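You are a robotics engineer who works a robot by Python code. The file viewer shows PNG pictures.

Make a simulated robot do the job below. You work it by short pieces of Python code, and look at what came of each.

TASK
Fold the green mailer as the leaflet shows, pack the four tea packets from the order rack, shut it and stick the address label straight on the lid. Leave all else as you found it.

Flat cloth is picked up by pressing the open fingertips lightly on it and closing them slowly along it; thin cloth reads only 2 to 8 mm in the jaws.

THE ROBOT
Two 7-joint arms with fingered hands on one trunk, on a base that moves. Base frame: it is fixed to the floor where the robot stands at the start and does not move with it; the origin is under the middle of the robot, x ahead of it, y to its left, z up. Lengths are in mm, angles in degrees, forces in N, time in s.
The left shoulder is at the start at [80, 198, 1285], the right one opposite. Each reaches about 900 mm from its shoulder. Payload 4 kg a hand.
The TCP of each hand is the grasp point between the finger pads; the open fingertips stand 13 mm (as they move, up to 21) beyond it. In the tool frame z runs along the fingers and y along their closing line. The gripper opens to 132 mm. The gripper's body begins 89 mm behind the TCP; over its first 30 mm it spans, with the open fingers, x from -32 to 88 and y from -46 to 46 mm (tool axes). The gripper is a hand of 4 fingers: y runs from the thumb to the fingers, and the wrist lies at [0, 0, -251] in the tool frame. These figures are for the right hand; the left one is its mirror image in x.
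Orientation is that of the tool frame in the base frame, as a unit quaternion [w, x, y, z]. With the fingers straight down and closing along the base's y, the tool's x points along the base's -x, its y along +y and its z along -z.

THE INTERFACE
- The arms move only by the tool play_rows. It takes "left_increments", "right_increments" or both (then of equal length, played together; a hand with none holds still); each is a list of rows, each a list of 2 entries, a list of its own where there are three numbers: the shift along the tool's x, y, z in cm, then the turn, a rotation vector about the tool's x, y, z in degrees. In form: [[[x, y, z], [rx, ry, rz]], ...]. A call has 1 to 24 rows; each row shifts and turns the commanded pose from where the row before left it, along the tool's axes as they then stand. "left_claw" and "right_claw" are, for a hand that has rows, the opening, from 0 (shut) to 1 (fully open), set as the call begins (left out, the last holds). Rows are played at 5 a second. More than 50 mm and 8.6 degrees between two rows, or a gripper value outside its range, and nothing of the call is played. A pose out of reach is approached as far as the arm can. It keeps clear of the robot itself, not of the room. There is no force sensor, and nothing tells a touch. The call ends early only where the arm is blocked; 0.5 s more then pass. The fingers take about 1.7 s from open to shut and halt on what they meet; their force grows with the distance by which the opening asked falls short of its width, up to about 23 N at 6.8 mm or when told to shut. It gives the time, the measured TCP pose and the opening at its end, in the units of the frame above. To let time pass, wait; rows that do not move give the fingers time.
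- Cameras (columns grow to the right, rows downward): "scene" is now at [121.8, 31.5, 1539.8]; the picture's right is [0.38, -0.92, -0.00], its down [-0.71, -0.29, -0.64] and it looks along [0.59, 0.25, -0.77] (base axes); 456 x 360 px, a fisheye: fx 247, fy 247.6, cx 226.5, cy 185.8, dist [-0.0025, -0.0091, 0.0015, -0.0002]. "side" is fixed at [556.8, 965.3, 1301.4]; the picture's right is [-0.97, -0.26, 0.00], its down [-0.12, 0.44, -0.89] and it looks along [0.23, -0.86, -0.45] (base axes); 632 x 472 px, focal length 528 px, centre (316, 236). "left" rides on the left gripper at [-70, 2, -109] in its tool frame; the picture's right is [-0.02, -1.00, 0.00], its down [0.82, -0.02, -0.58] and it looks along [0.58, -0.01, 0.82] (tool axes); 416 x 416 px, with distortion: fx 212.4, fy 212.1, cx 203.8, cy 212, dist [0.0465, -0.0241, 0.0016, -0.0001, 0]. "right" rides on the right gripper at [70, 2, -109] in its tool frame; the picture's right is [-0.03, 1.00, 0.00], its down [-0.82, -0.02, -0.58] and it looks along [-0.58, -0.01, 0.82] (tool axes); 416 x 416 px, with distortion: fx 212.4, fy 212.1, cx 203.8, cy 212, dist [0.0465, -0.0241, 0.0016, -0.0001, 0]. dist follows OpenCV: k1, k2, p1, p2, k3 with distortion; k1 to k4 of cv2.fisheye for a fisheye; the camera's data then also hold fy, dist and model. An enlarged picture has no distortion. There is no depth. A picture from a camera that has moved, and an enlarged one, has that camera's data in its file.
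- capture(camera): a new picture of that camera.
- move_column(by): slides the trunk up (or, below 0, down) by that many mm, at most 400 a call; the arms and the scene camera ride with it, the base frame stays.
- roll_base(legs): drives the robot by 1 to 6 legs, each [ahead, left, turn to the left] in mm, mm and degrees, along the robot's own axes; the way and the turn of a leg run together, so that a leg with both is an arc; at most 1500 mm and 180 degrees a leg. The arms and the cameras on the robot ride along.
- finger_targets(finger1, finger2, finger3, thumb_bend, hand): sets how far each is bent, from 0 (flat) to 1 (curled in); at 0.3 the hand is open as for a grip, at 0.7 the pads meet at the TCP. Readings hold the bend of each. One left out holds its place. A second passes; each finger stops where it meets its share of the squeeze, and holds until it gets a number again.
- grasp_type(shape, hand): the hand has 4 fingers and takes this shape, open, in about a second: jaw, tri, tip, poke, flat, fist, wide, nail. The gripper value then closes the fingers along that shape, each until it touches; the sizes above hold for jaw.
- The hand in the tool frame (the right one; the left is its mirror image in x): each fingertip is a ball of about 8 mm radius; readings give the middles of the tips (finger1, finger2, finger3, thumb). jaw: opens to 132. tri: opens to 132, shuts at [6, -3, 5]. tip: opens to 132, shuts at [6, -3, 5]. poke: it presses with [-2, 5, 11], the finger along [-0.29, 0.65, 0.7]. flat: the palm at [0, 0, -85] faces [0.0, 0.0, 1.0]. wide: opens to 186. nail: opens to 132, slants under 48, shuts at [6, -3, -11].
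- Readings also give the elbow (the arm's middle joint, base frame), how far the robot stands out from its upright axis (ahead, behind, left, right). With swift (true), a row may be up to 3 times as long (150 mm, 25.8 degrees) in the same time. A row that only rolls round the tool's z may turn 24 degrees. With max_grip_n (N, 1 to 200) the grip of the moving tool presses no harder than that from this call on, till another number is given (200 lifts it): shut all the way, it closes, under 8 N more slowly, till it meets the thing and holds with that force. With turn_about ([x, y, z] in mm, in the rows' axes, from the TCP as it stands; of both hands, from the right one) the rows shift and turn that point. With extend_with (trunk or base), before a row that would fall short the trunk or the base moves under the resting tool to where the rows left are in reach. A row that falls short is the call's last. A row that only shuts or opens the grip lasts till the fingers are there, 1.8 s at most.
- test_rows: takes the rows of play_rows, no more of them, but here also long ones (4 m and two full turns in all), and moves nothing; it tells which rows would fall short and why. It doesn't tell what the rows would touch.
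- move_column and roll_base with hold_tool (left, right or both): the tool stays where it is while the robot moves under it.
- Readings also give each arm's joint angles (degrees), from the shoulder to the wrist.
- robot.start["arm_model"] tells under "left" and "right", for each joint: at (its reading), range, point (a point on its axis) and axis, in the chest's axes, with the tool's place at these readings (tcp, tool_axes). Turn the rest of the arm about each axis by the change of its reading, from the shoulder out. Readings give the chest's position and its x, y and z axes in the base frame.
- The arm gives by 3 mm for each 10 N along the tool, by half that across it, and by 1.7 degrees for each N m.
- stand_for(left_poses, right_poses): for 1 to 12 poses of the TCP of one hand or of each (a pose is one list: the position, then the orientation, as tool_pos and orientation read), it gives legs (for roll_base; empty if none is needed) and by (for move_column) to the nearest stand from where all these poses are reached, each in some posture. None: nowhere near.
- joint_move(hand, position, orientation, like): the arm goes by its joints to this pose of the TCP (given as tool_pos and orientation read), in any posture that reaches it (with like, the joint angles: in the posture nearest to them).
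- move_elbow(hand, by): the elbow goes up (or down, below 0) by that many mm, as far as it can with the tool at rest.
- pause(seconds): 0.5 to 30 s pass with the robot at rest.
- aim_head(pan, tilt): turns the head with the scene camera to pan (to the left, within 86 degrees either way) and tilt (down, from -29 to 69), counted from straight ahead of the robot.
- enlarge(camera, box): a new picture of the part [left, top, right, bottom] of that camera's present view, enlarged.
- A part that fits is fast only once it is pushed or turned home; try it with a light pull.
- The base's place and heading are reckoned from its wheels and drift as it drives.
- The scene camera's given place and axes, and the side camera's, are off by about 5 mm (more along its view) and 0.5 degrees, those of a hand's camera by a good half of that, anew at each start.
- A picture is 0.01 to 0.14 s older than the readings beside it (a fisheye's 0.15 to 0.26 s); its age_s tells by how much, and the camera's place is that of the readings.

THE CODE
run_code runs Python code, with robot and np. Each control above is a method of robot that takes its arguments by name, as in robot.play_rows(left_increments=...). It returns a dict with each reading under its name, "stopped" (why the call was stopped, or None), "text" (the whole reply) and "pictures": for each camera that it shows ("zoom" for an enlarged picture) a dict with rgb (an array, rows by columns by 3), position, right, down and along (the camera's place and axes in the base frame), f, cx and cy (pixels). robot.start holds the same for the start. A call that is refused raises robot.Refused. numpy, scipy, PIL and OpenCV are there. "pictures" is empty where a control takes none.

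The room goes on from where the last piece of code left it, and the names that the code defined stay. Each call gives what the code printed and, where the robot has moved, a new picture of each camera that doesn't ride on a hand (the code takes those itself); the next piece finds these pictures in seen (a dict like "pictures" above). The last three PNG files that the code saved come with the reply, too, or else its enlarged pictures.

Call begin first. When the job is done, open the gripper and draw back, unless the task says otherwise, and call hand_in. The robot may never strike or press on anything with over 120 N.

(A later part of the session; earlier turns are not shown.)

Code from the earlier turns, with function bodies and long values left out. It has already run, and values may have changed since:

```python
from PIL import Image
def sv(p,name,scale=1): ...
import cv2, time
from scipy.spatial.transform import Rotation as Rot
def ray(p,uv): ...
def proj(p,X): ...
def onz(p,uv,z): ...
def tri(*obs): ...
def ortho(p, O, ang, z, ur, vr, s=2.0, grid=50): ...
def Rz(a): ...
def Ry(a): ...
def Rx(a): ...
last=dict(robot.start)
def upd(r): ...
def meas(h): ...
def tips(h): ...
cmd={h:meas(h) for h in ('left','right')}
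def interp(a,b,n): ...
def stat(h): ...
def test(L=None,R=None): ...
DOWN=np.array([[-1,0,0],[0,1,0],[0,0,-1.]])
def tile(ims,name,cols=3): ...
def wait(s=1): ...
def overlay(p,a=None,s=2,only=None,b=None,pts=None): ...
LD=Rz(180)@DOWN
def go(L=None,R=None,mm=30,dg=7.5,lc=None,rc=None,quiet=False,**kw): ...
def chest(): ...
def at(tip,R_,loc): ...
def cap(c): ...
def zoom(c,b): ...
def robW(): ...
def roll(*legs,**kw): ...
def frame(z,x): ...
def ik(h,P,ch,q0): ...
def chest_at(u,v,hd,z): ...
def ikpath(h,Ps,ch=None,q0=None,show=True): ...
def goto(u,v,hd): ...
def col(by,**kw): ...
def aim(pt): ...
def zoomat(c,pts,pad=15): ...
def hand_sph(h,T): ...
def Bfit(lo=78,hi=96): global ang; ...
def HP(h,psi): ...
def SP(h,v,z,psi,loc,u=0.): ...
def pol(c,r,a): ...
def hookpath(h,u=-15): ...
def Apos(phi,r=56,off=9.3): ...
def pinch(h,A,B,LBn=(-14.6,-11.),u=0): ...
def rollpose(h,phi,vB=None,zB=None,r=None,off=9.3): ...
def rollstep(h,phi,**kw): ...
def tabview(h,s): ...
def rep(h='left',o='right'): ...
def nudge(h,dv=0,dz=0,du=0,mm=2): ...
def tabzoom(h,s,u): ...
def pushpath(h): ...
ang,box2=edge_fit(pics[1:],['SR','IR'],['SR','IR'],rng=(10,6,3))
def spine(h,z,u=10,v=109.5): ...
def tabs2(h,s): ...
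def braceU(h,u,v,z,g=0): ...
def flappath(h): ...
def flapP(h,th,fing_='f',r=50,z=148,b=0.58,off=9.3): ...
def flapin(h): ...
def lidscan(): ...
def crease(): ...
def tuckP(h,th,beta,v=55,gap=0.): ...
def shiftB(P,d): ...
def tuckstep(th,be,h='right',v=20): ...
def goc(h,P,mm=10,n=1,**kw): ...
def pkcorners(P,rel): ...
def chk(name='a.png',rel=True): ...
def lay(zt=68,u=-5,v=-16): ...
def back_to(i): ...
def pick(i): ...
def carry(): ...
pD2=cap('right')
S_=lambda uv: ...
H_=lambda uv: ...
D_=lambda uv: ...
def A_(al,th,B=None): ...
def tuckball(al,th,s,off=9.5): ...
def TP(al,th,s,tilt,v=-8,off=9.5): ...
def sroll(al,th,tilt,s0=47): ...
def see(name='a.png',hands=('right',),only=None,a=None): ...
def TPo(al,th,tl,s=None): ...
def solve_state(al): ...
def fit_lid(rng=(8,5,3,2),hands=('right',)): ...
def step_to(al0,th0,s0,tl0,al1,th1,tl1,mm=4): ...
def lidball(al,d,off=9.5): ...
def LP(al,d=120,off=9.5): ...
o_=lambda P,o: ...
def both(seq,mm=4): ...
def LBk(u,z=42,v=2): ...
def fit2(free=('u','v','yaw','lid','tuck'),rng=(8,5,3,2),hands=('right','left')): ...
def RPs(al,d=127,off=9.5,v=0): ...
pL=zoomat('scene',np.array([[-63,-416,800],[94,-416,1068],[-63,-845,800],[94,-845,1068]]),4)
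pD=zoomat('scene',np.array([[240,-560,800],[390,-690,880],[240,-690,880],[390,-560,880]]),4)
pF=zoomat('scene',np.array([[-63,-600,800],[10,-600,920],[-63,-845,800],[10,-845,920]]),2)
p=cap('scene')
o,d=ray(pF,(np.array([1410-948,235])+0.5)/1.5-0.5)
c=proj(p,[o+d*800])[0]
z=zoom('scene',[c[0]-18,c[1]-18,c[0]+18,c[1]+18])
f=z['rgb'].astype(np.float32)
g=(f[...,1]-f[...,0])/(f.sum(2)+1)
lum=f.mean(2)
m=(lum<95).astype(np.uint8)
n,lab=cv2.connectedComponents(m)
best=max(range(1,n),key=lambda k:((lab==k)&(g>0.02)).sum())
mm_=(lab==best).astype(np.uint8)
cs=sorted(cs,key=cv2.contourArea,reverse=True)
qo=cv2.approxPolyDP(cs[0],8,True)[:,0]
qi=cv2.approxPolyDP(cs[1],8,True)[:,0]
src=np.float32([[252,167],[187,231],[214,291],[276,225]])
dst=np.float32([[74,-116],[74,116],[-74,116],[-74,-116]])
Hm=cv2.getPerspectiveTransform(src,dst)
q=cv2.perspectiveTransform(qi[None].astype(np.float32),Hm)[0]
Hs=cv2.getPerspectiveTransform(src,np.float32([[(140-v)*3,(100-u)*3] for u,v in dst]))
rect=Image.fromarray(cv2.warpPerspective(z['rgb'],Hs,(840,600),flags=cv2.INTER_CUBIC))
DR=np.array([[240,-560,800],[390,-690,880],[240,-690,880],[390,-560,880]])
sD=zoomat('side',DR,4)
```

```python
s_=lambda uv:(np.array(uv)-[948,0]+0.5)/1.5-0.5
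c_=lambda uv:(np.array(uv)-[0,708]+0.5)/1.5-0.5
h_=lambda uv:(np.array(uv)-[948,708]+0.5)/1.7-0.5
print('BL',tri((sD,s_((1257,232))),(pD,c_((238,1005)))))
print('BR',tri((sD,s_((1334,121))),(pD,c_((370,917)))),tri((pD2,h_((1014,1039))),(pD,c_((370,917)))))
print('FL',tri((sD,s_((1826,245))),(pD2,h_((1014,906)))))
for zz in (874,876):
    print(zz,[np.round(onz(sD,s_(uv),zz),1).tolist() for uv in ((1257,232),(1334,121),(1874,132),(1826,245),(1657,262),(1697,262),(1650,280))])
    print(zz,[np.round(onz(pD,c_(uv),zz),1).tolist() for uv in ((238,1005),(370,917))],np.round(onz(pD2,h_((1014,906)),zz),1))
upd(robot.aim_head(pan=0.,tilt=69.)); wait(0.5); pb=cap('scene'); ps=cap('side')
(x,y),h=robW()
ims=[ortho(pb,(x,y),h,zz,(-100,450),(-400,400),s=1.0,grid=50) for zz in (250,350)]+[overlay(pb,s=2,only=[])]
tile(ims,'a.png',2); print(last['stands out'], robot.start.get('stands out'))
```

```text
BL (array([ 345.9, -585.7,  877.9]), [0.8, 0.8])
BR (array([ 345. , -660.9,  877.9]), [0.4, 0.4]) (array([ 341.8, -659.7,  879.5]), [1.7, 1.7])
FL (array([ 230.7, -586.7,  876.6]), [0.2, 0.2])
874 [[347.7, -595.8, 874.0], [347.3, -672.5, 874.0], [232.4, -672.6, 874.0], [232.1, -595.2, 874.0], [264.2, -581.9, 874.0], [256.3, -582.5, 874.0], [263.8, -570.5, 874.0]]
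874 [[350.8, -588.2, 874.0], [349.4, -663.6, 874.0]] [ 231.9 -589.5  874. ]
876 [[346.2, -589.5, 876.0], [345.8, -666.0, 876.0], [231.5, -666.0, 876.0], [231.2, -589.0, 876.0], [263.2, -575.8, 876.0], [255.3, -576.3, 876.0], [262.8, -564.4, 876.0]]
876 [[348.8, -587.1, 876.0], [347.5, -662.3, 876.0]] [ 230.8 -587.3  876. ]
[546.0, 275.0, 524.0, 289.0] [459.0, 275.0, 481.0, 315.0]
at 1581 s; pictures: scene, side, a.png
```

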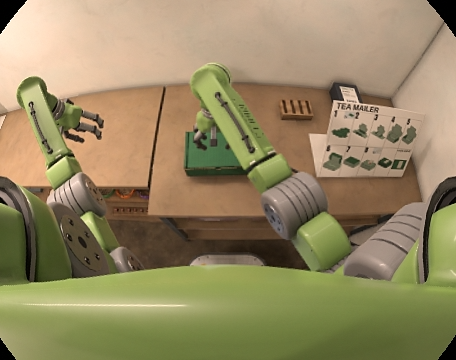

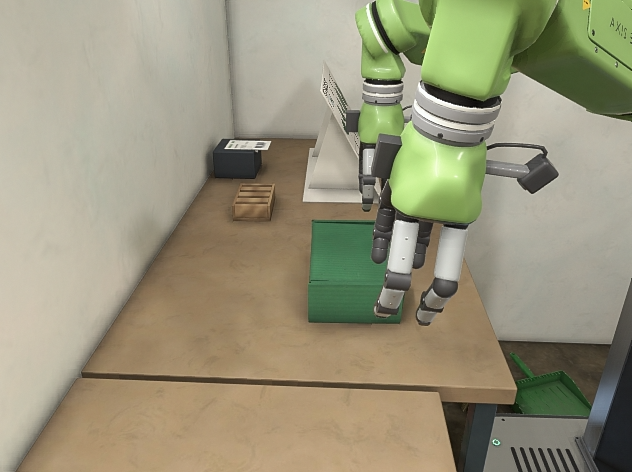

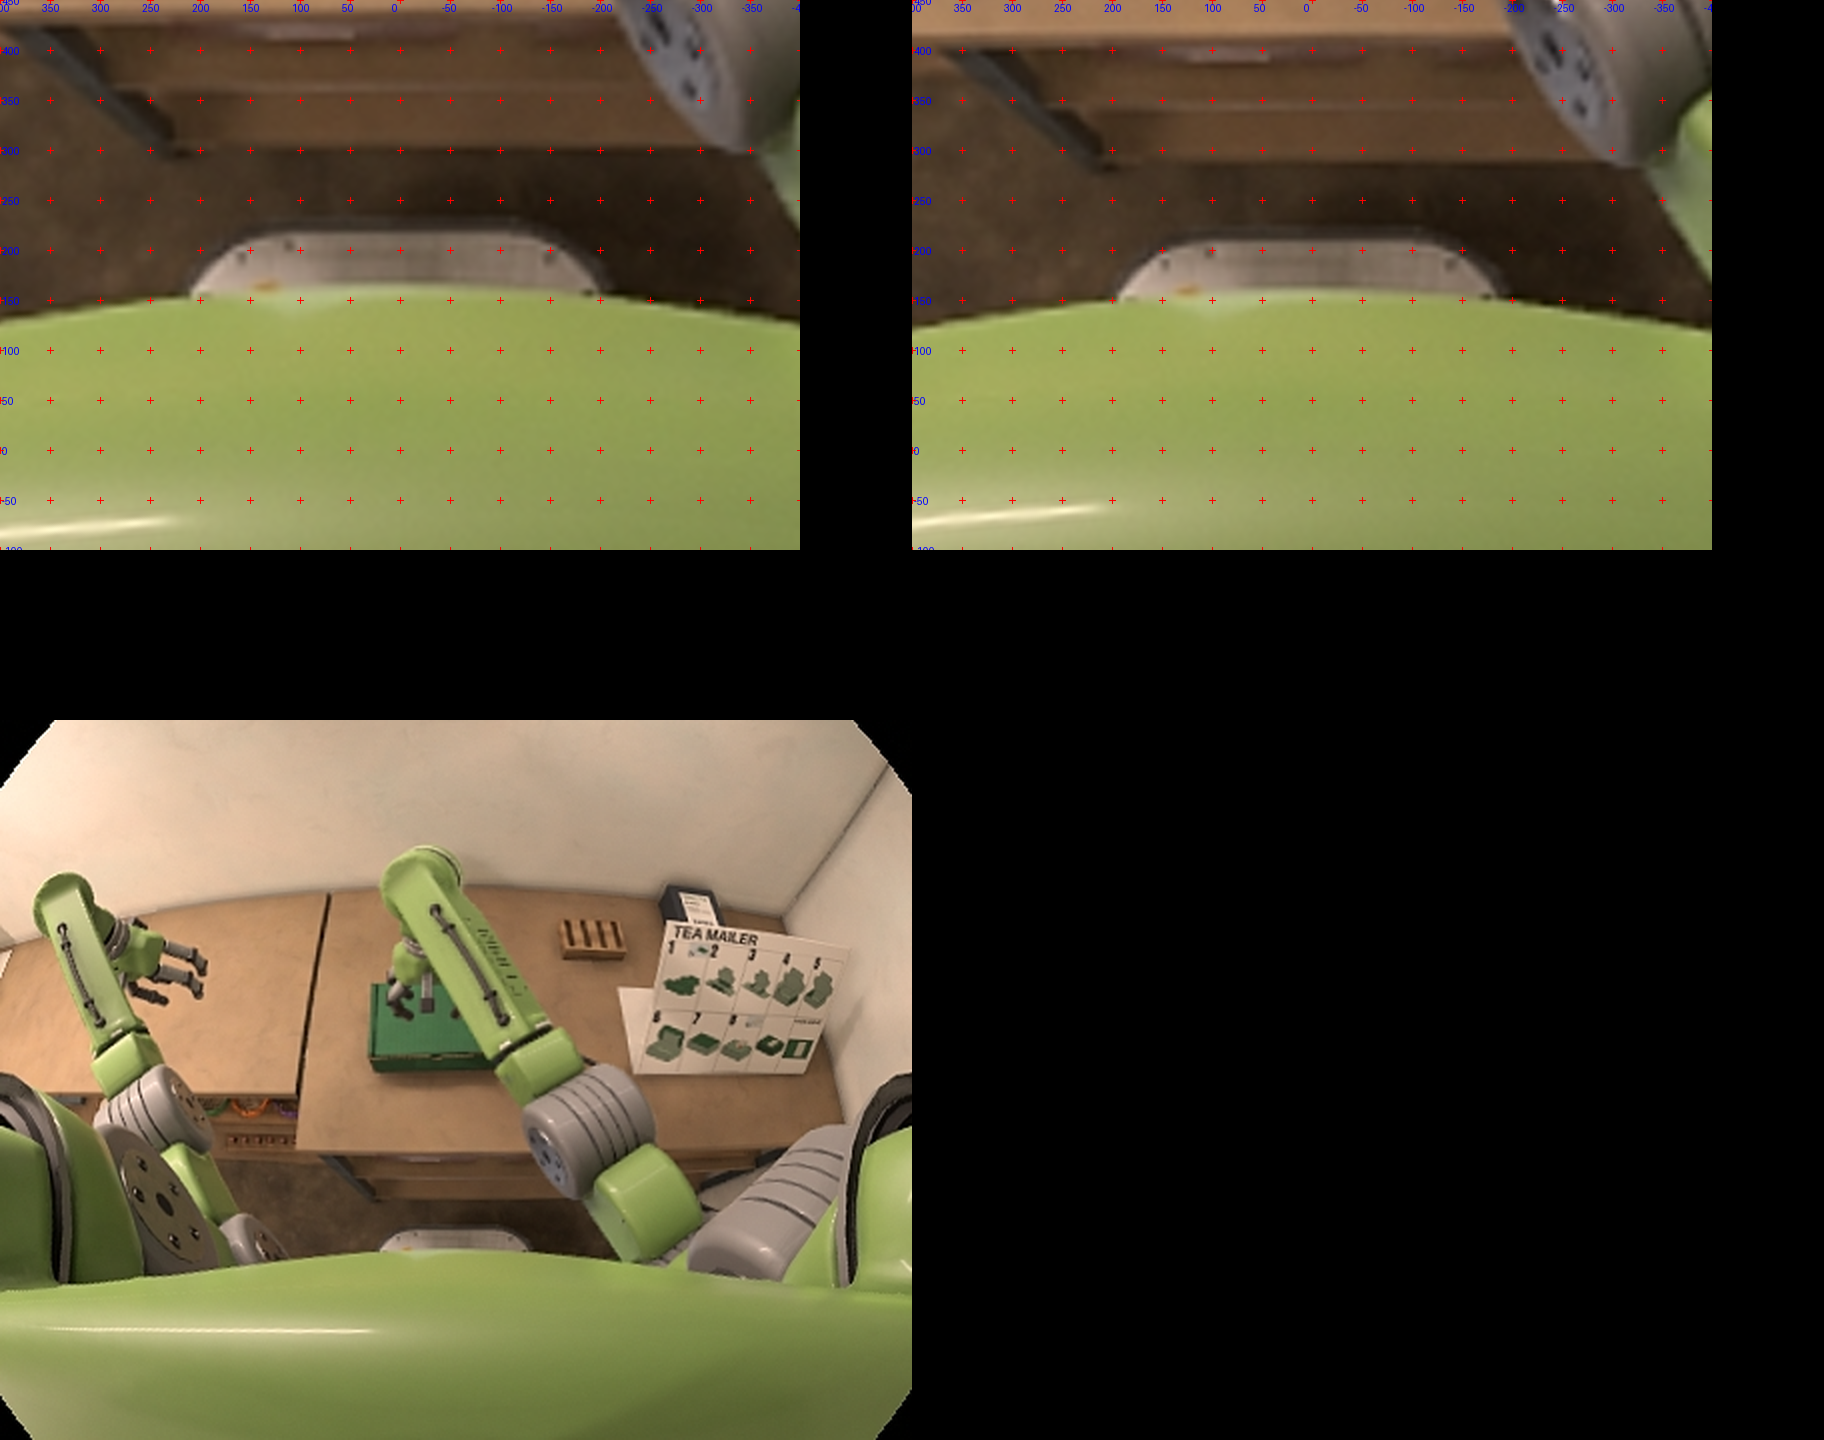

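```python
LBL=np.array([[231,-586.5,877],[346,-586,877],[345.5,-661.5,877],[231,-662,877]])
def RK_(phi,pitch):
    f=np.radians(phi); R0=frame([np.sin(f),-np.cos(f),0],[-np.cos(f),-np.sin(f),0]); return Rot.from_rotvec(np.radians(pitch)*(-R0[:,0])).as_matrix()@R0
RG=RK_(18,5); print(RG)
PG=at([242,-624,877],RG,[-18,0,5])
pre=[(PG[0]-RG[:,2]*d+[0,0,dz],RG) for d,dz in ((300,200),(200,80),(80,0),(0,0))]
import itertools
for st in ((-495,-60,-90),(-495,0,-90),(-495,-120,-90)):
  for zc in (1130,1200,1280):
    ch=chest_at(*st,zc); best=None
    for q0 in ([0,60,40,40,60,-90,120],[40,70,40,40,90,-90,150],[-40,70,40,40,90,-90,120],[0,70,40,40,-90,90,-60],[60,60,30,40,0,-90,90]):
        q,e,pts=ik('left',PG,ch,q0)
        if e<1: print(st,zc,np.round(q),'J3',np.round(pts[2]),'J4',np.round(pts[3]),'J6',np.round(pts[5]))
sL=zoomat('side',np.array([[-70,-416,800],[140,-416,800],[100,-840,1070],[100,-416,1070]]),5); sv(sL,'a.png',1.5)
```

```text
[[-1.  -0.   0.3]
 [-0.3  0.1 -0.9]
 [ 0.  -1.  -0.1]]
(-495, -60, -90) 1130 [ 61.  17.  31.  51.  87. -53. 123.] J3 [-254. -167.  970.] J4 [-124. -239.  885.] J6 [ 146. -387.  900.]
(-495, -60, -90) 1130 [ 61.  19.  25.  56.  86. -54. 124.] J3 [-249. -170.  972.] J4 [-123. -240.  878.] J6 [ 146. -387.  899.]
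(-495, -60, -90) 1130 [ 61.  19.  27.  54.  86. -53. 124.] J3 [-250. -169.  971.] J4 [-123. -240.  880.] J6 [ 146. -387.  899.]
(-495, -60, -90) 1130 [  61.   19.   25.   56. -123.   54.  -84.] J3 [-249. -169.  972.] J4 [-123. -240.  879.] J6 [ 146. -387.  899.]
(-495, -60, -90) 1130 [ 61.  18.  30.  52.  87. -53. 123.] J3 [-253. -167.  970.] J4 [-124. -239.  883.] J6 [ 146. -387.  900.]
(-495, -60, -90) 1200 [ 61.  22.  20.  46.  97. -51. 106.] J3 [-243. -173. 1044.] J4 [-121. -241.  944.] J6 [ 146. -387.  900.]
(-495, -60, -90) 1200 [ 61.  24.  16.  50.  96. -51. 107.] J3 [-239. -175. 1046.] J4 [-121. -240.  940.] J6 [ 146. -387.  899.]
(-495, -60, -90) 1200 [ 61.  23.  17.  49.  96. -51. 107.] J3 [-240. -174. 1045.] J4 [-121. -240.  941.] J6 [ 146. -387.  900.]
(-495, -60, -90) 1200 [  61.   23.   16.   49. -110.   51.  -99.] J3 [-240. -174. 1046.] J4 [-121. -240.  940.] J6 [ 146. -387.  900.]
(-495, -60, -90) 1200 [ 61.  23.  18.  48.  97. -51. 107.] J3 [-241. -174. 1045.] J4 [-121. -241.  942.] J6 [ 146. -387.  899.]
(-495, -60, -90) 1280 [ 61.  36.   2.  32. 116. -52.  81.] J3 [-212. -189. 1144.] J4 [ -96. -254. 1035.] J6 [ 146. -387.  899.]
(-495, -60, -90) 1280 [ 61.  37.  -0.  34. 116. -52.  82.] J3 [-210. -190. 1146.] J4 [ -97. -253. 1033.] J6 [ 146. -387.  900.]
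(-495, -60, -90) 1280 [ 61.  36.   1.  33. 116. -52.  81.] J3 [-211. -190. 1145.] J4 [ -97. -253. 1033.] J6 [ 146. -387.  900.]
(-495, -60, -90) 1280 [  61.   36.    1.   33.  -91.   52. -126.] J3 [-211. -190. 1145.] J4 [ -96. -253. 1034.] J6 [ 146. -387.  899.]
(-495, -60, -90) 1280 [ 61.  37.  -0.  34. 116. -52.  82.] J3 [-210. -190. 1146.] J4 [ -97. -253. 1032.] J6 [ 146. -387.  900.]
(-495, 0, -90) 1130 [ 56.  27.  24.  44.  86. -46. 117.] J3 [-235. -126.  981.] J4 [-108. -213.  904.] J6 [ 146. -387.  900.]
(-495, 0, -90) 1130 [ 56.  29.  19.  49.  85. -46. 119.] J3 [-231. -128.  983.] J4 [-108. -213.  899.] J6 [ 146. -387.  899.]
(-495, 0, -90) 1130 [ 56.  28.  23.  45.  86. -46. 118.] J3 [-234. -127.  982.] J4 [-108. -213.  903.] J6 [ 146. -387.  899.]
(-495, 0, -90) 1130 [  56.   29.   20.   47. -119.   46.  -85.] J3 [-232. -128.  983.] J4 [-108. -213.  900.] J6 [ 146. -387.  899.]
(-495, 0, -90) 1130 [ 56.  28.  21.  47.  85. -46. 118.] J3 [-232. -127.  982.] J4 [-108. -214.  901.] J6 [ 146. -387.  899.]
(-495, 0, -90) 1200 [ 56.  34.  11.  38. 101. -44.  98.] J3 [-221. -135. 1061.] J4 [-101. -218.  969.] J6 [ 146. -387.  900.]
(-495, 0, -90) 1200 [ 56.  35.   7.  42. 100. -44.  99.] J3 [-218. -137. 1063.] J4 [-102. -217.  965.] J6 [ 146. -387.  900.]
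(-495, 0, -90) 1200 [ 56.  34.  11.  39. 101. -44.  98.] J3 [-220. -136. 1061.] J4 [-101. -218.  968.] J6 [ 146. -387.  899.]
(-495, 0, -90) 1200 [  56.   35.    9.   40. -102.   44. -105.] J3 [-219. -136. 1062.] J4 [-101. -218.  967.] J6 [ 146. -387.  899.]
(-495, 0, -90) 1200 [ 56.  35.   7.  41. 100. -44.  99.] J3 [-218. -137. 1063.] J4 [-102. -217.  965.] J6 [ 146. -387.  900.]
(-495, -120, -90) 1130 [ 68.  10.  35.  56.  90. -61. 126.] J3 [-271. -214.  964.] J4 [-137. -270.  872.] J6 [ 146. -387.  899.]
(-495, -120, -90) 1130 [ 68.  12.  29.  61.  89. -62. 127.] J3 [-265. -216.  966.] J4 [-137. -271.  865.] J6 [ 146. -387.  899.]
(-495, -120, -90) 1130 [ 68.  13.  28.  62.  89. -62. 128.] J3 [-263. -217.  966.] J4 [-136. -271.  864.] J6 [ 146. -387.  899.]
(-495, -120, -90) 1130 [  68.   13.   27.   63. -124.   62.  -85.] J3 [-263. -217.  966.] J4 [-136. -271.  863.] J6 [ 146. -387.  899.]
(-495, -120, -90) 1130 [ 68.  10.  36.  56.  90. -61. 125.] J3 [-272. -214.  964.] J4 [-137. -270.  873.] J6 [ 146. -387.  899.]
(-495, -120, -90) 1200 [ 68.  14.  25.  51.  98. -58. 111.] J3 [-261. -218. 1037.] J4 [-137. -270.  930.] J6 [ 146. -387.  899.]
(-495, -120, -90) 1200 [ 68.  16.  21.  55.  97. -59. 112.] J3 [-256. -220. 1038.] J4 [-137. -270.  925.] J6 [ 146. -387.  899.]
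(-495, -120, -90) 1200 [ 68.  16.  19.  57.  97. -59. 113.] J3 [-254. -221. 1039.] J4 [-137. -270.  923.] J6 [ 146. -387.  899.]
(-495, -120, -90) 1200 [  68.   16.   20.   56. -115.   59.  -99.] J3 [-255. -220. 1038.] J4 [-137. -270.  924.] J6 [ 146. -387.  899.]
(-495, -120, -90) 1200 [ 68.  14.  25.  51.  98. -58. 111.] J3 [-261. -218. 1037.] J4 [-137. -270.  930.] J6 [ 146. -387.  899.]
(-495, -120, -90) 1280 [ 68.  24.  12.  40. 111. -58.  91.] J3 [-236. -228. 1126.] J4 [-119. -277. 1010.] J6 [ 146. -387.  899.]
(-495, -120, -90) 1280 [ 68.  25.   8.  43. 110. -58.  92.] J3 [-233. -229. 1127.] J4 [-121. -277. 1007.] J6 [ 146. -387.  900.]
(-495, -120, -90) 1280 [ 68.  25.   7.  44. 110. -58.  92.] J3 [-231. -230. 1128.] J4 [-121. -277. 1005.] J6 [ 146. -387.  900.]
(-495, -120, -90) 1280 [  68.   25.    8.   43. -101.   58. -119.] J3 [-232. -229. 1128.] J4 [-120. -277. 1007.] J6 [ 146. -387.  899.]
(-495, -120, -90) 1280 [ 68.  24.  10.  41. 110. -58.  91.] J3 [-235. -228. 1127.] J4 [-120. -277. 1009.] J6 [ 146. -387.  900.]
at 1581 s; pictures: a.png
```

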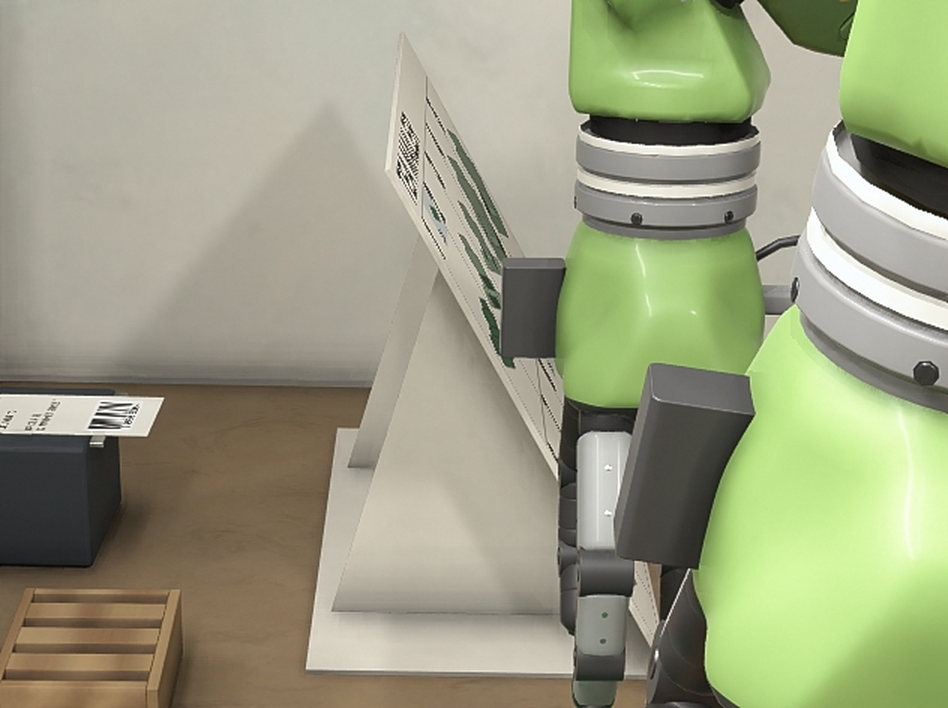

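```python
RT=(np.array([-40,-280,1000.]),Ry(-25)@DOWN)
r=test(R=[RT]); go(R=[RT],mm=25)
goto(-620,-20,0)
upd(robot.aim_head(pan=-40.,tilt=60.)); wait(0.5); p=cap('scene'); (x,y),h=robW()
circ=np.array([[x+r_*np.cos(t),y+r_*np.sin(t),0] for r_ in (275,389) for t in np.linspace(0,2*np.pi,40)])
foot=np.array([[-495+a,-40+b,0] for a in np.linspace(-275,275,8) for b in (-275,275)]+[[-495+b,-40+a,0] for a in np.linspace(-275,275,8) for b in (-275,275)])
tile([overlay(p,s=2,only=[],pts=foot),overlay(cap('side'),s=1.5,only=[],pts=np.vstack([foot,circ]))],'a.png',2)
stat('left');stat('right')
```

```text
every row is in reach
right fingertips at the last pose, as now bent (base frame): [[672.0, -8.0, 990.0], [704.0, -1.0, 1006.0], [720.0, -69.0, 1006.0], [688.0, -76.0, 990.0]]
right p [ -38.  -279.2 1004.1] err [2.  0.8 4.1] rot [-0.3 -0.3 -0.1] open 53.5 t 1583.6
robot (array([-624.9,  -19. ]), np.float64(0.11530032397124934))
left p [-129.7  402.6 1051.6] err [ 1.8 -0.5 -1.6] rot [0.1 0.1 0. ] open 55.1 t 1588.0
right p [-146.1 -203.4 1003.2] err [ 0.6 -0.2 -1.6] rot [0.  0.1 0. ] open 53.5 t 1588.0
at 1588 s; pictures: scene, side, a.png
```

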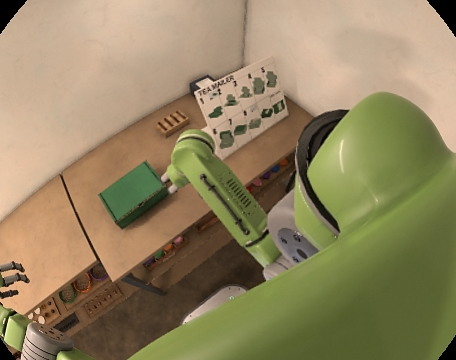

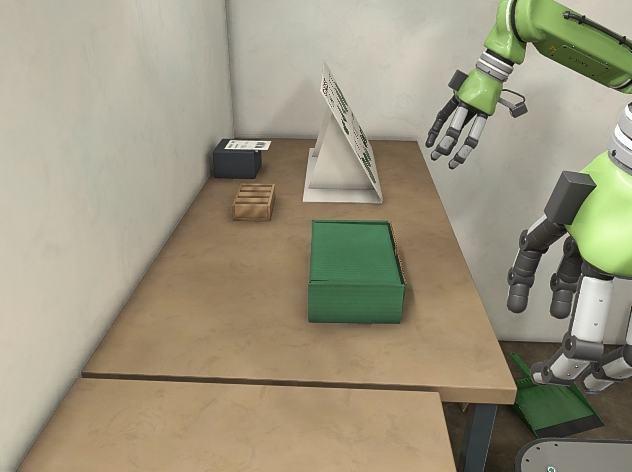

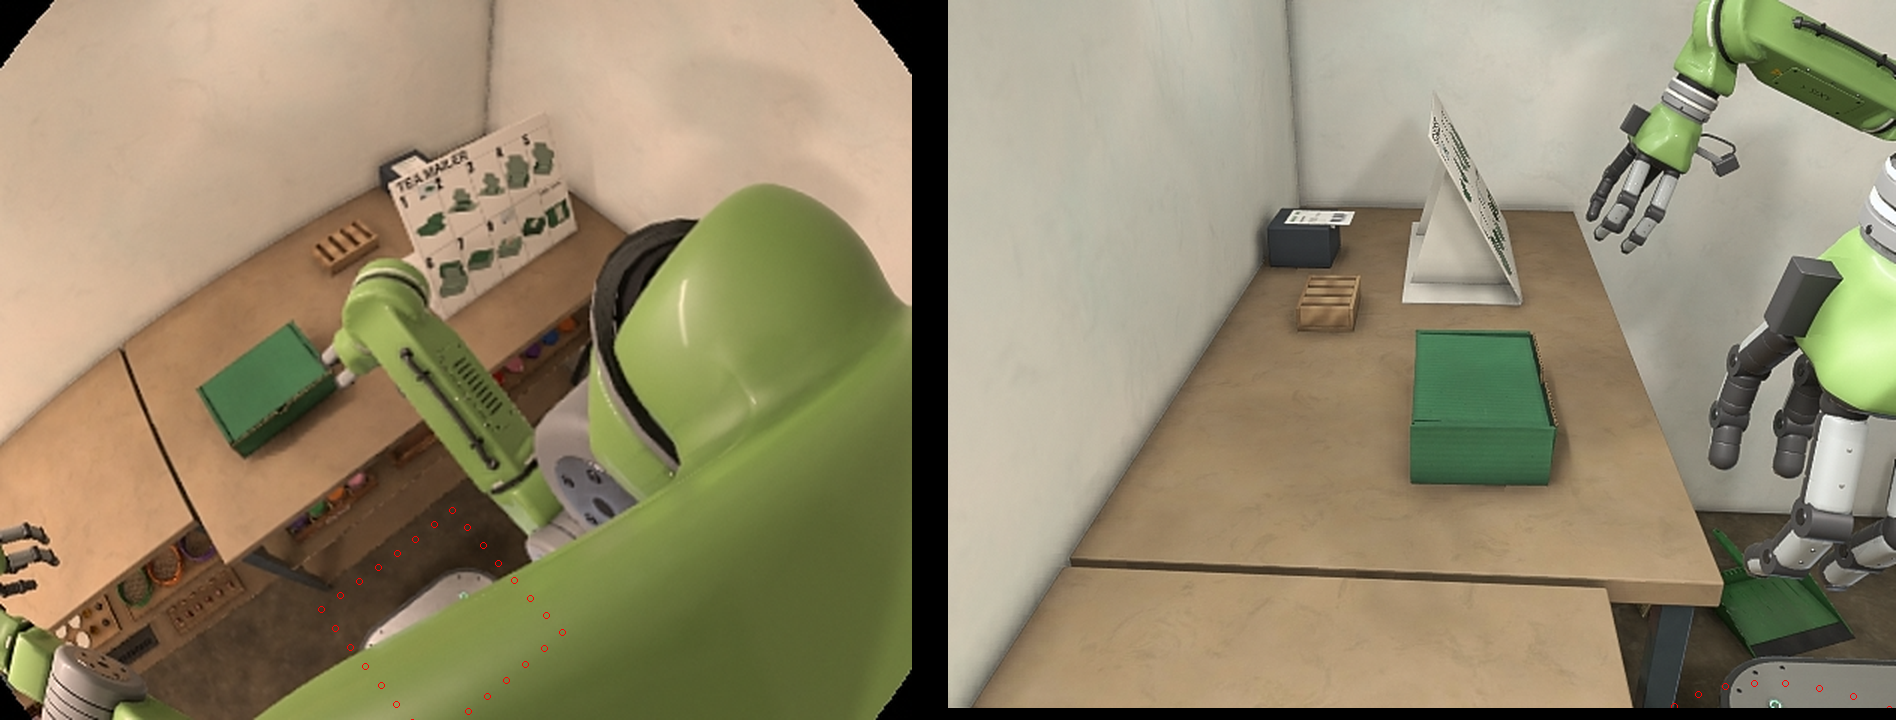

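```python
roll([0,0,-45])
upd(robot.aim_head(pan=-65.,tilt=35.)); wait(0.5); p=cap('scene'); sv(p,'a.png',2)
print(last['stands out'])
```

```text
robot (array([-618.6,  -19. ]), np.float64(-44.484699676028754))
[520.0, 275.0, 525.0, 275.0]
at 1593 s; pictures: scene, side, a.png
```

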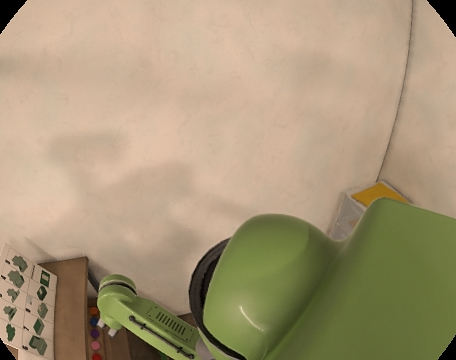

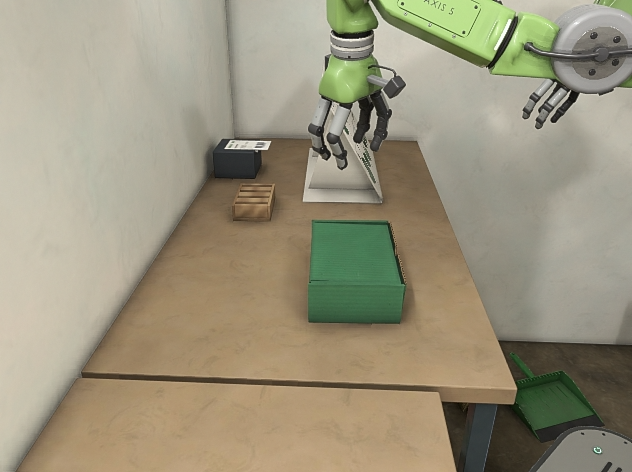

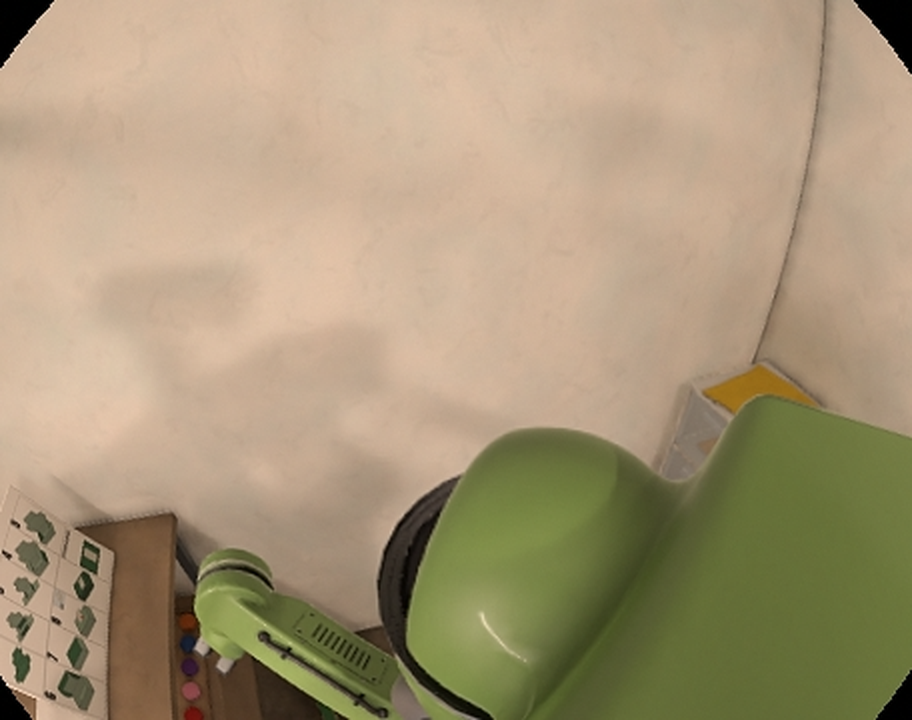

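```python
o,d=ray(p,np.array([345,192.])); print('bin corner on wall',o+d*(-960-o[1])/d[1])
goto(-505,-40,-90)
aim([200,-450,850]); wait(0.5)
p=cap('scene')
pts=np.vstack([LBL,[[94,-416,1068],[-63,-416,800],[129,-416,800]]])
zD=zoomat('scene',np.array([[-70,-416,800],[390,-690,880],[100,-416,1070],[390,-300,800]]),4)
tile([overlay(p,s=2,only=['lid','F'],pts=pts),overlay(zD,s=1.6,only=[],pts=pts)],'a.png',2)
stat('left'); print(last['left_joint angles'],chest())
```

```text
bin corner on wall [-1711.5  -960.    812.8]
robot (array([-624.5,  -18.7]), np.float64(-90.58469967602875))
robot (array([-499.2,  -38. ]), np.float64(-90.58469967602875))
left p [ -85.8 -535.  1050.2] err [-1.2 -0.  -1.6] rot [0. 0. 0.] open 55.1 t 1601.8
[34.0, -5.4, 85.1, 32.7, 69.2, -143.0, -62.6] (array([-489.1,  -42.8, 1380.7]), array([[-0.,  1.,  0.],
       [-1., -0., -0.],
       [-0., -0.,  1.]]))
at 1602 s; pictures: scene, side, a.png
```

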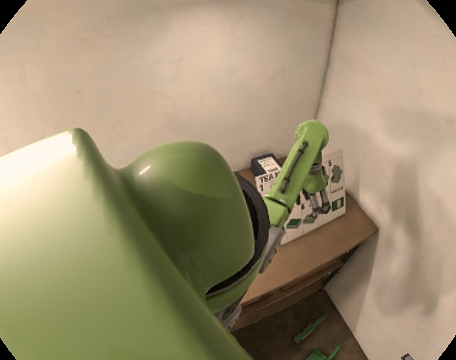

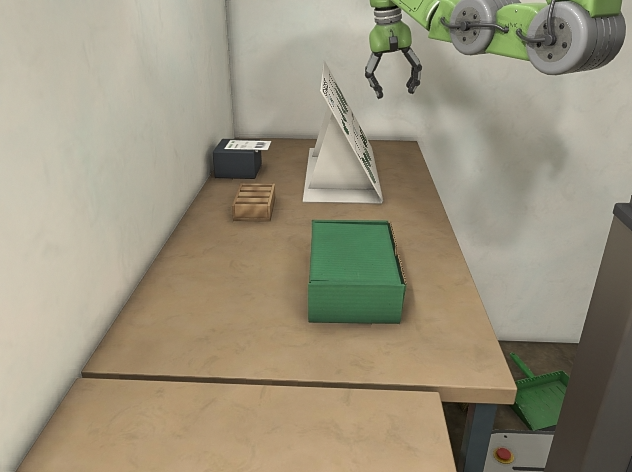

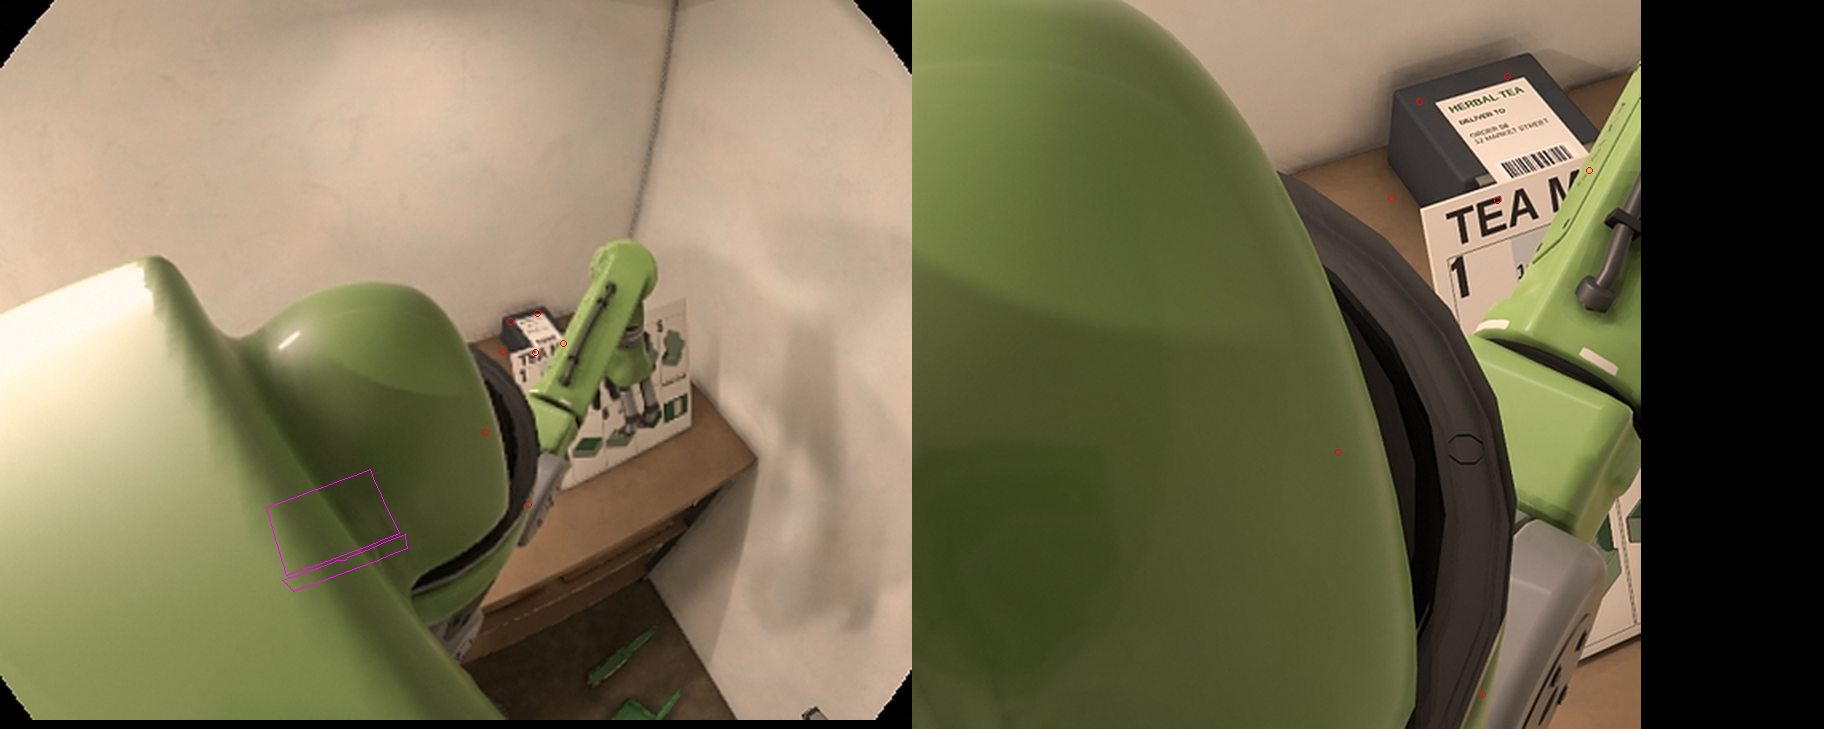

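```python
R0=cmd['left'][1]
WL=[(np.array([-50,-330,1090.]),R0),(np.array([130,-300,1130.]),RG)]
Ps=interp(cmd['left'],WL[0],2)+interp(WL[0],WL[1],8)
ikpath('left',Ps)
r=test(L=WL)
```

```text
[  44.  -22.   93.   48.   86. -162.  -54.] e 4.7 J3 [-338.  -64. 1223.] J4 [-222. -189. 1201.] J6 [ -26. -396. 1313.]
[  58.  -45.   93.   75.   87. -162.  -67.] e 39.0 J3 [-394.  -47. 1259.] J4 [-269. -128. 1174.] J6 [ -37. -275. 1312.]
[  60.  -43.   93.   78.   86. -162.  -77.] e 11.2 J3 [-394.  -53. 1256.] J4 [-263. -130. 1175.] J6 [ -33. -261. 1331.]
[  65.  -37.   80.   91.   86. -159.  -90.] e 0.1 J3 [-386.  -67. 1245.] J4 [-259. -129. 1147.] J6 [ -38. -233. 1333.]
[  71.  -28.   60.  108.   84. -149. -108.] e 0.0 J3 [-368.  -84. 1230.] J4 [-257. -126. 1106.] J6 [ -45. -199. 1317.]
[  78.  -21.   43.  120.   82. -135. -129.] e 0.0 J3 [-353.  -98. 1222.] J4 [-260. -120. 1078.] J6 [ -45. -165. 1293.]
[  86.  -17.   31.  124.   84. -121. -152.] e 0.0 J3 [-343. -107. 1218.] J4 [-268. -115. 1063.] J6 [ -35. -132. 1262.]
[  92.   -1.    2.  133.   91. -112. -170.] e 0.4 J3 [-298. -111. 1210.] J4 [-261. -112. 1043.] J6 [ -16. -104. 1227.]
[  95.   10.   -5.  132.  103. -117. -170.] e 39.0 J3 [-244. -107. 1217.] J4 [-218. -106. 1048.] J6 [  18.  -84. 1243.]
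[  98.   17.   -5.  127.  114. -123. -170.] e 78.8 J3 [-226. -102. 1224.] J4 [-180.  -98. 1059.] J6 [  50.  -65. 1260.]
left hand would fall short: row 3, 4, 5, 9, 10 (row 3: joint 3, 6 at its end (1 is at the shoulder); short by 52.0 mm and 0.0 degrees; another posture of the arm reaches the last pose; with extend_with the robot looks for a place from which the rows are in reach)
left fingertips at the last pose, as now bent (base frame): [[877.0, -15.0, 1093.0], [846.0, -33.0, 1093.0], [849.0, -38.0, 1164.0], [881.0, -20.0, 1165.0]]
at 1602 s; pictures: scene, side
```

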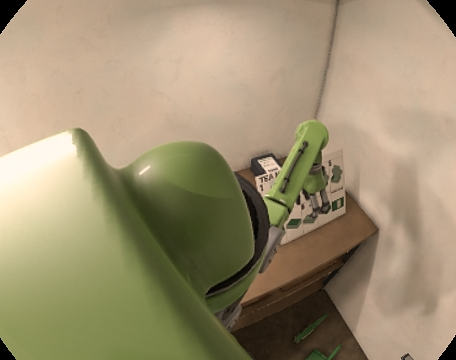

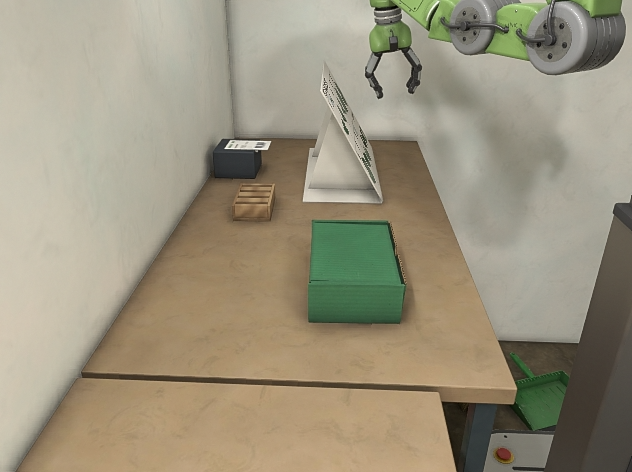

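```python
Rv=Rz(-90)@LD
WL=[(np.array([-30,-420,1060.]),Rz(15)@Rv),(np.array([60,-260,1030.]),Rz(70)@Rv),(np.array([170,-170,1010.]),Rz(140)@Rv),(np.array([200,-190,1010.]),Rx(-25)@Rz(205)@Rv),(np.array([190,-250,1040.]),Rx(-55)@Rz(255)@Rv),(np.array([160,-330,1080.]),RG)]
Ps=[];cur=cmd['left']
for P in WL: Ps+=interp(cur,P,3); cur=P
def leafd(P,T=None):
    S,N=hand_sph('left',T if T is not None else last['left_fingertips']); X=P[0]+S[:,:3]@P[1].T
    a=np.array([-63,800.]);b=np.array([94,1068.]); t=np.clip(((X[:,[0,2]]-a)@(b-a))/((b-a)@(b-a)),0,1); dd=np.linalg.norm(X[:,[0,2]]-(a+t[:,None]*(b-a)),axis=1)
    d=np.hypot(dd,np.maximum(0,X[:,1]+412))-S[:,3]; i=d.argmin(); return round(d[i]),N[i]
ikpath('left',Ps); print([leafd(P) for P in Ps])
r=test(L=WL)
```

```text
[  36.   -8.   88.   33.   66. -146.  -59.] e 0.0 J3 [-309.  -91. 1212.] J4 [-210. -232. 1218.] J6 [ -39. -472. 1303.]
[  38.  -15.   93.   35.   65. -150.  -55.] e 0.1 J3 [-320.  -78. 1216.] J4 [-215. -214. 1218.] J6 [ -35. -445. 1308.]
[  41.  -19.   93.   42.   68. -158.  -47.] e 0.0 J3 [-330.  -70. 1219.] J4 [-219. -201. 1208.] J6 [ -30. -420. 1311.]
[  49.  -24.   93.   48.   68. -158.  -37.] e 0.0 J3 [-346.  -66. 1225.] J4 [-219. -178. 1198.] J6 [  -0. -367. 1301.]
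[  58.  -27.   93.   50.   65. -155.  -30.] e 0.1 J3 [-359.  -70. 1229.] J4 [-217. -160. 1193.] J6 [  30. -313. 1292.]
[  68.  -27.   92.   50.   62. -152.  -24.] e 0.1 J3 [-364.  -81. 1229.] J4 [-211. -147. 1189.] J6 [  60. -260. 1281.]
[  74.  -20.   90.   43.   58. -146.  -11.] e 0.0 J3 [-350.  -94. 1221.] J4 [-187. -144. 1195.] J6 [  97. -230. 1275.]
[  79.  -12.   86.   35.   54. -141.    3.] e 0.0 J3 [-328. -104. 1214.] J4 [-161. -139. 1202.] J6 [ 133. -200. 1268.]
[  83.   -2.   81.   28.   49. -135.   17.] e 0.0 J3 [-301. -110. 1210.] J4 [-131. -132. 1211.] J6 [ 170. -170. 1261.]
[  87.    5.   80.   17.   56. -132.   35.] e 0.2 J3 [-281. -112. 1211.] J4 [-111. -123. 1230.] J6 [ 194. -141. 1259.]
[  91.    8.   80.   11.   62. -127.   51.] e 0.1 J3 [-272. -111. 1212.] J4 [-103. -111. 1240.] J6 [ 204. -110. 1250.]
[  94.    7.   82.    8.   65. -119.   65.] e 0.2 J3 [-276. -110. 1211.] J4 [-107. -101. 1242.] J6 [ 200.  -84. 1238.]
[  96.   11.   79.    4.   76. -122.   81.] e 0.0 J3 [-264. -108. 1213.] J4 [ -96.  -93. 1246.] J6 [ 210.  -67. 1226.]
[  97.   10.   77.    4.   86. -122.   96.] e 0.0 J3 [-266. -108. 1212.] J4 [ -97.  -88. 1239.] J6 [ 206.  -52. 1207.]
[  98.    5.   79.    5.   94. -118.  109.] e 0.2 J3 [-281. -109. 1211.] J4 [-111.  -86. 1227.] J6 [ 190.  -44. 1184.]
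[  98.   -6.   85.    7.  100. -110.  110.] e 0.1 J3 [-311. -113. 1211.] J4 [-141.  -90. 1215.] J6 [ 158.  -49. 1158.]
[  97.  -17.   91.   10.  107. -100.  109.] e 0.1 J3 [-345. -117. 1219.] J4 [-175.  -98. 1204.] J6 [ 122.  -65. 1130.]
[ 94. -30.  93.  18. 113. -89. 108.] e 0.0 J3 [-378. -115. 1233.] J4 [-212. -107. 1188.] J6 [  83.  -92. 1102.]
[(79, 'f3mid'), (65, 'f3mid'), (52, 'f3mid'), (53, 'f3distTIP'), (67, 'f2dist'), (88, 'f2prox'), (113, 'f1prox'), (150, 'f1prox'), (179, 'cam'), (190, 'cam'), (211, 'f4mid'), (196, 'f4mid'), (177, 'f4mid'), (167, 'f4mid'), (150, 'f3dist'), (125, 'f3distTIP'), (104, 'f3distTIP'), (85, 'f2distTIP')]
every row is in reach
left fingertips at the last pose, as now bent (base frame): [[913.0, -37.0, 1043.0], [882.0, -56.0, 1043.0], [885.0, -61.0, 1114.0], [917.0, -43.0, 1115.0]]
at 1602 s; pictures: scene, side
```

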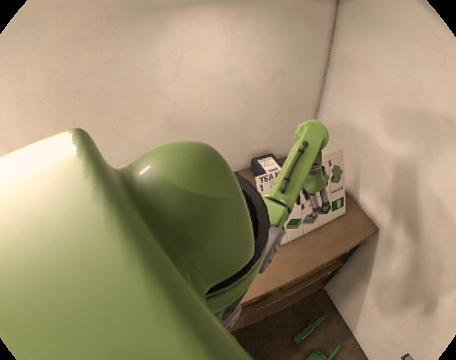

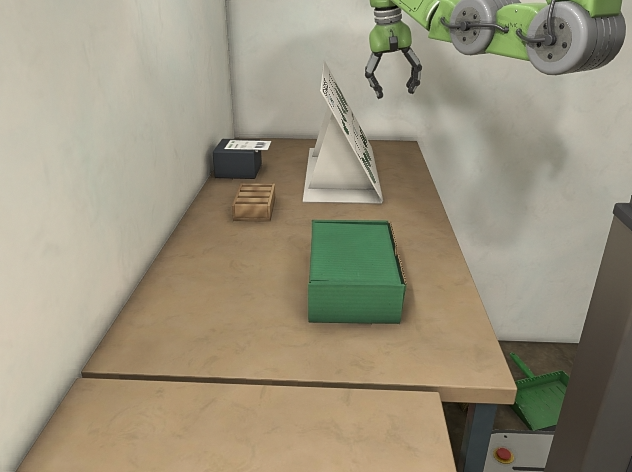

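```python
go(L=WL,mm=25,dg=7)
print(last['left_joint angles'], last['stands out'])
col(-115)
stat('left'); print(last['left_joint angles'], meas('right')[0])
wait(0.5); pA=cap('left')
tile([overlay(pA,s=2,only=[],pts=LBL),overlay(cap('side'),s=1.5,only=[],pts=np.vstack([LBL,tips('left')]))],'a.png',2)
```

```text
left p [ 154.1 -331.1 1067. ] err [ -5.9  -1.1 -13. ] rot [ 0.1  1.4 -0.2] open 55.1 t 1613.7
[95.0, -31.0, 97.8, 11.9, 114.1, -90.6, 107.2] [503.0, 275.0, 709.0, 275.0]
chest [-488.6  -40.4 1258. ]
left p [ 158.9 -331.6  964.6] err [0. 0. 0.] rot [0. 0. 0.] open 55.1 t 1616.1
[95.0, -30.2, 96.4, 14.5, 114.0, -90.7, 107.9] [-693.  -508.8  890. ]
at 1617 s; pictures: scene, side, a.png
```

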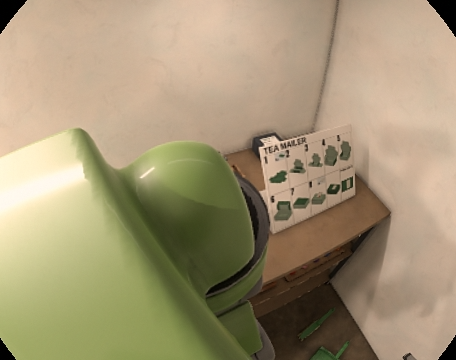

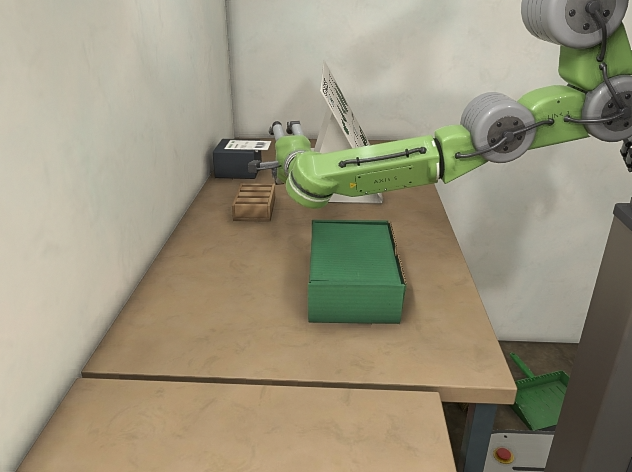

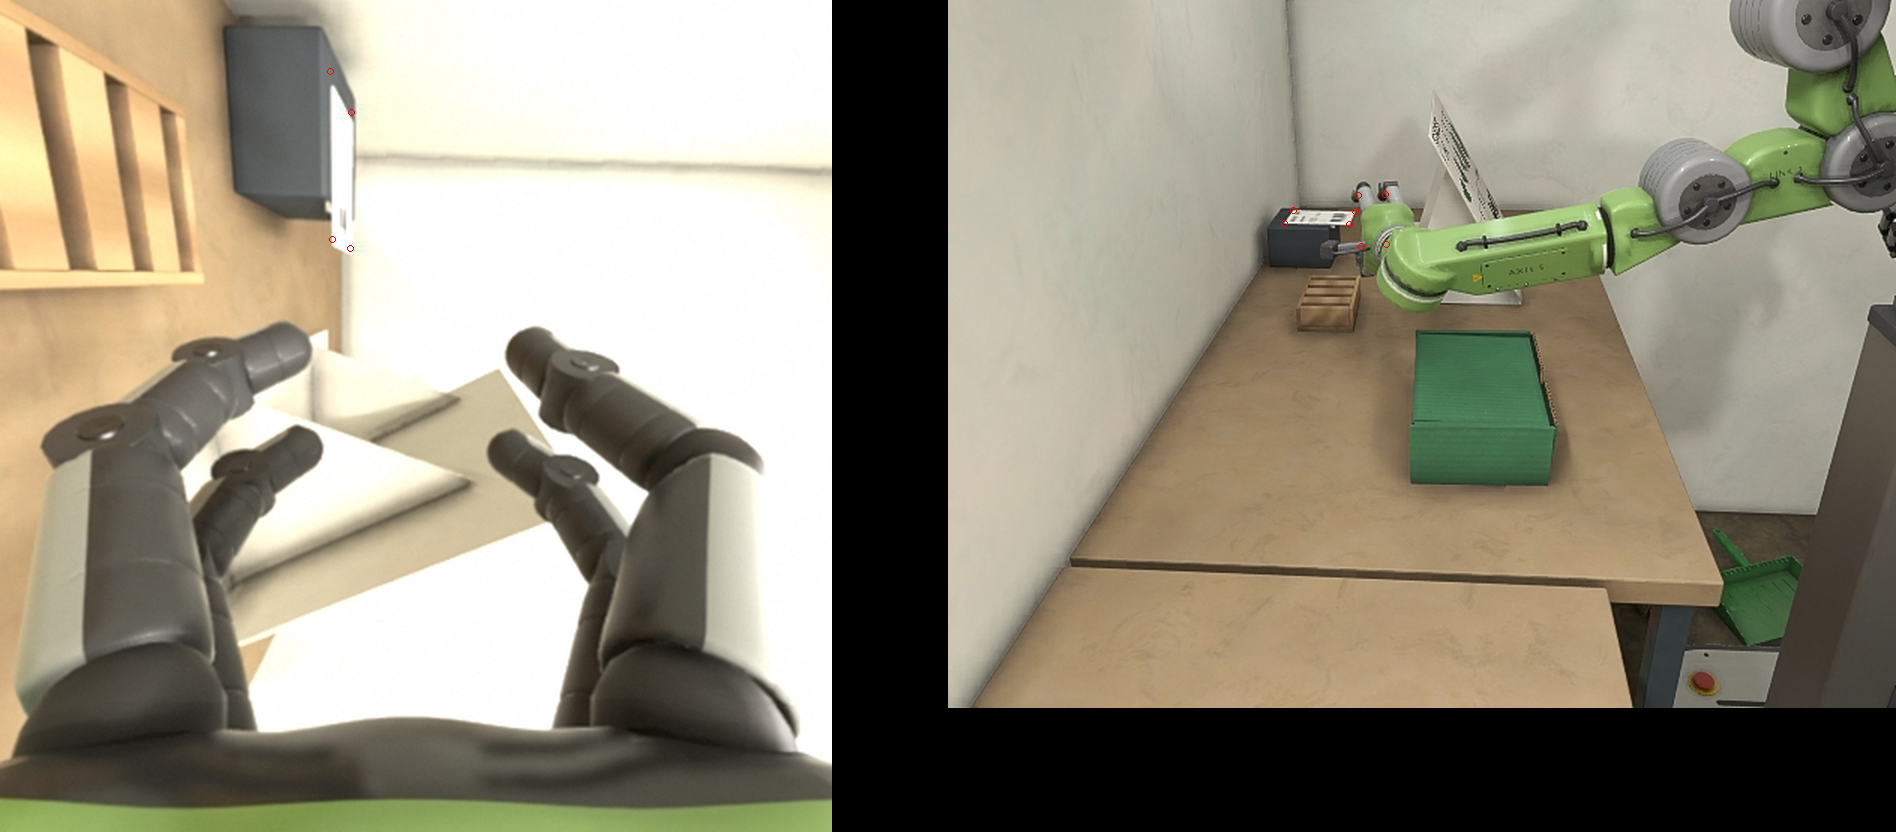

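```python
zA=zoom('left',[130,20,230,140])
r=test(L=[(np.array([205,-500,965.]),RG),(np.array([205,-530,900.]),RG),PG])
go(L=[(np.array([210,-500,965.]),RG)],mm=20,lc=0.2); wait(1.0)
pB=cap('left'); print(last['left_joint angles'])
zB=zoomat('left',LBL+[-6,-10,0],14)
zS=zoomat('scene',LBL+[-6,-10,0],6)
tile([overlay(zA,s=1.5,only=[],pts=LBL),overlay(zB,s=1.5,only=[],pts=LBL),overlay(zS,s=1.35,only=[],pts=LBL),overlay(pB,s=1.5,only=[],pts=LBL)],'a.png',2)
```

```text
every row is in reach
left fingertips at the last pose, as now bent (base frame): [[1042.0, -309.0, 842.0], [1011.0, -328.0, 842.0], [1014.0, -333.0, 914.0], [1046.0, -315.0, 914.0]]
left p [ 211.2 -499.4  965.6] err [1.2 0.6 0.6] rot [ 0.2  0.1 -0.1] open 26.0 t 1619.5
[72.7, -7.1, 77.3, 15.2, 104.3, -63.3, 104.5]
at 1621 s; pictures: scene, side, a.png
```

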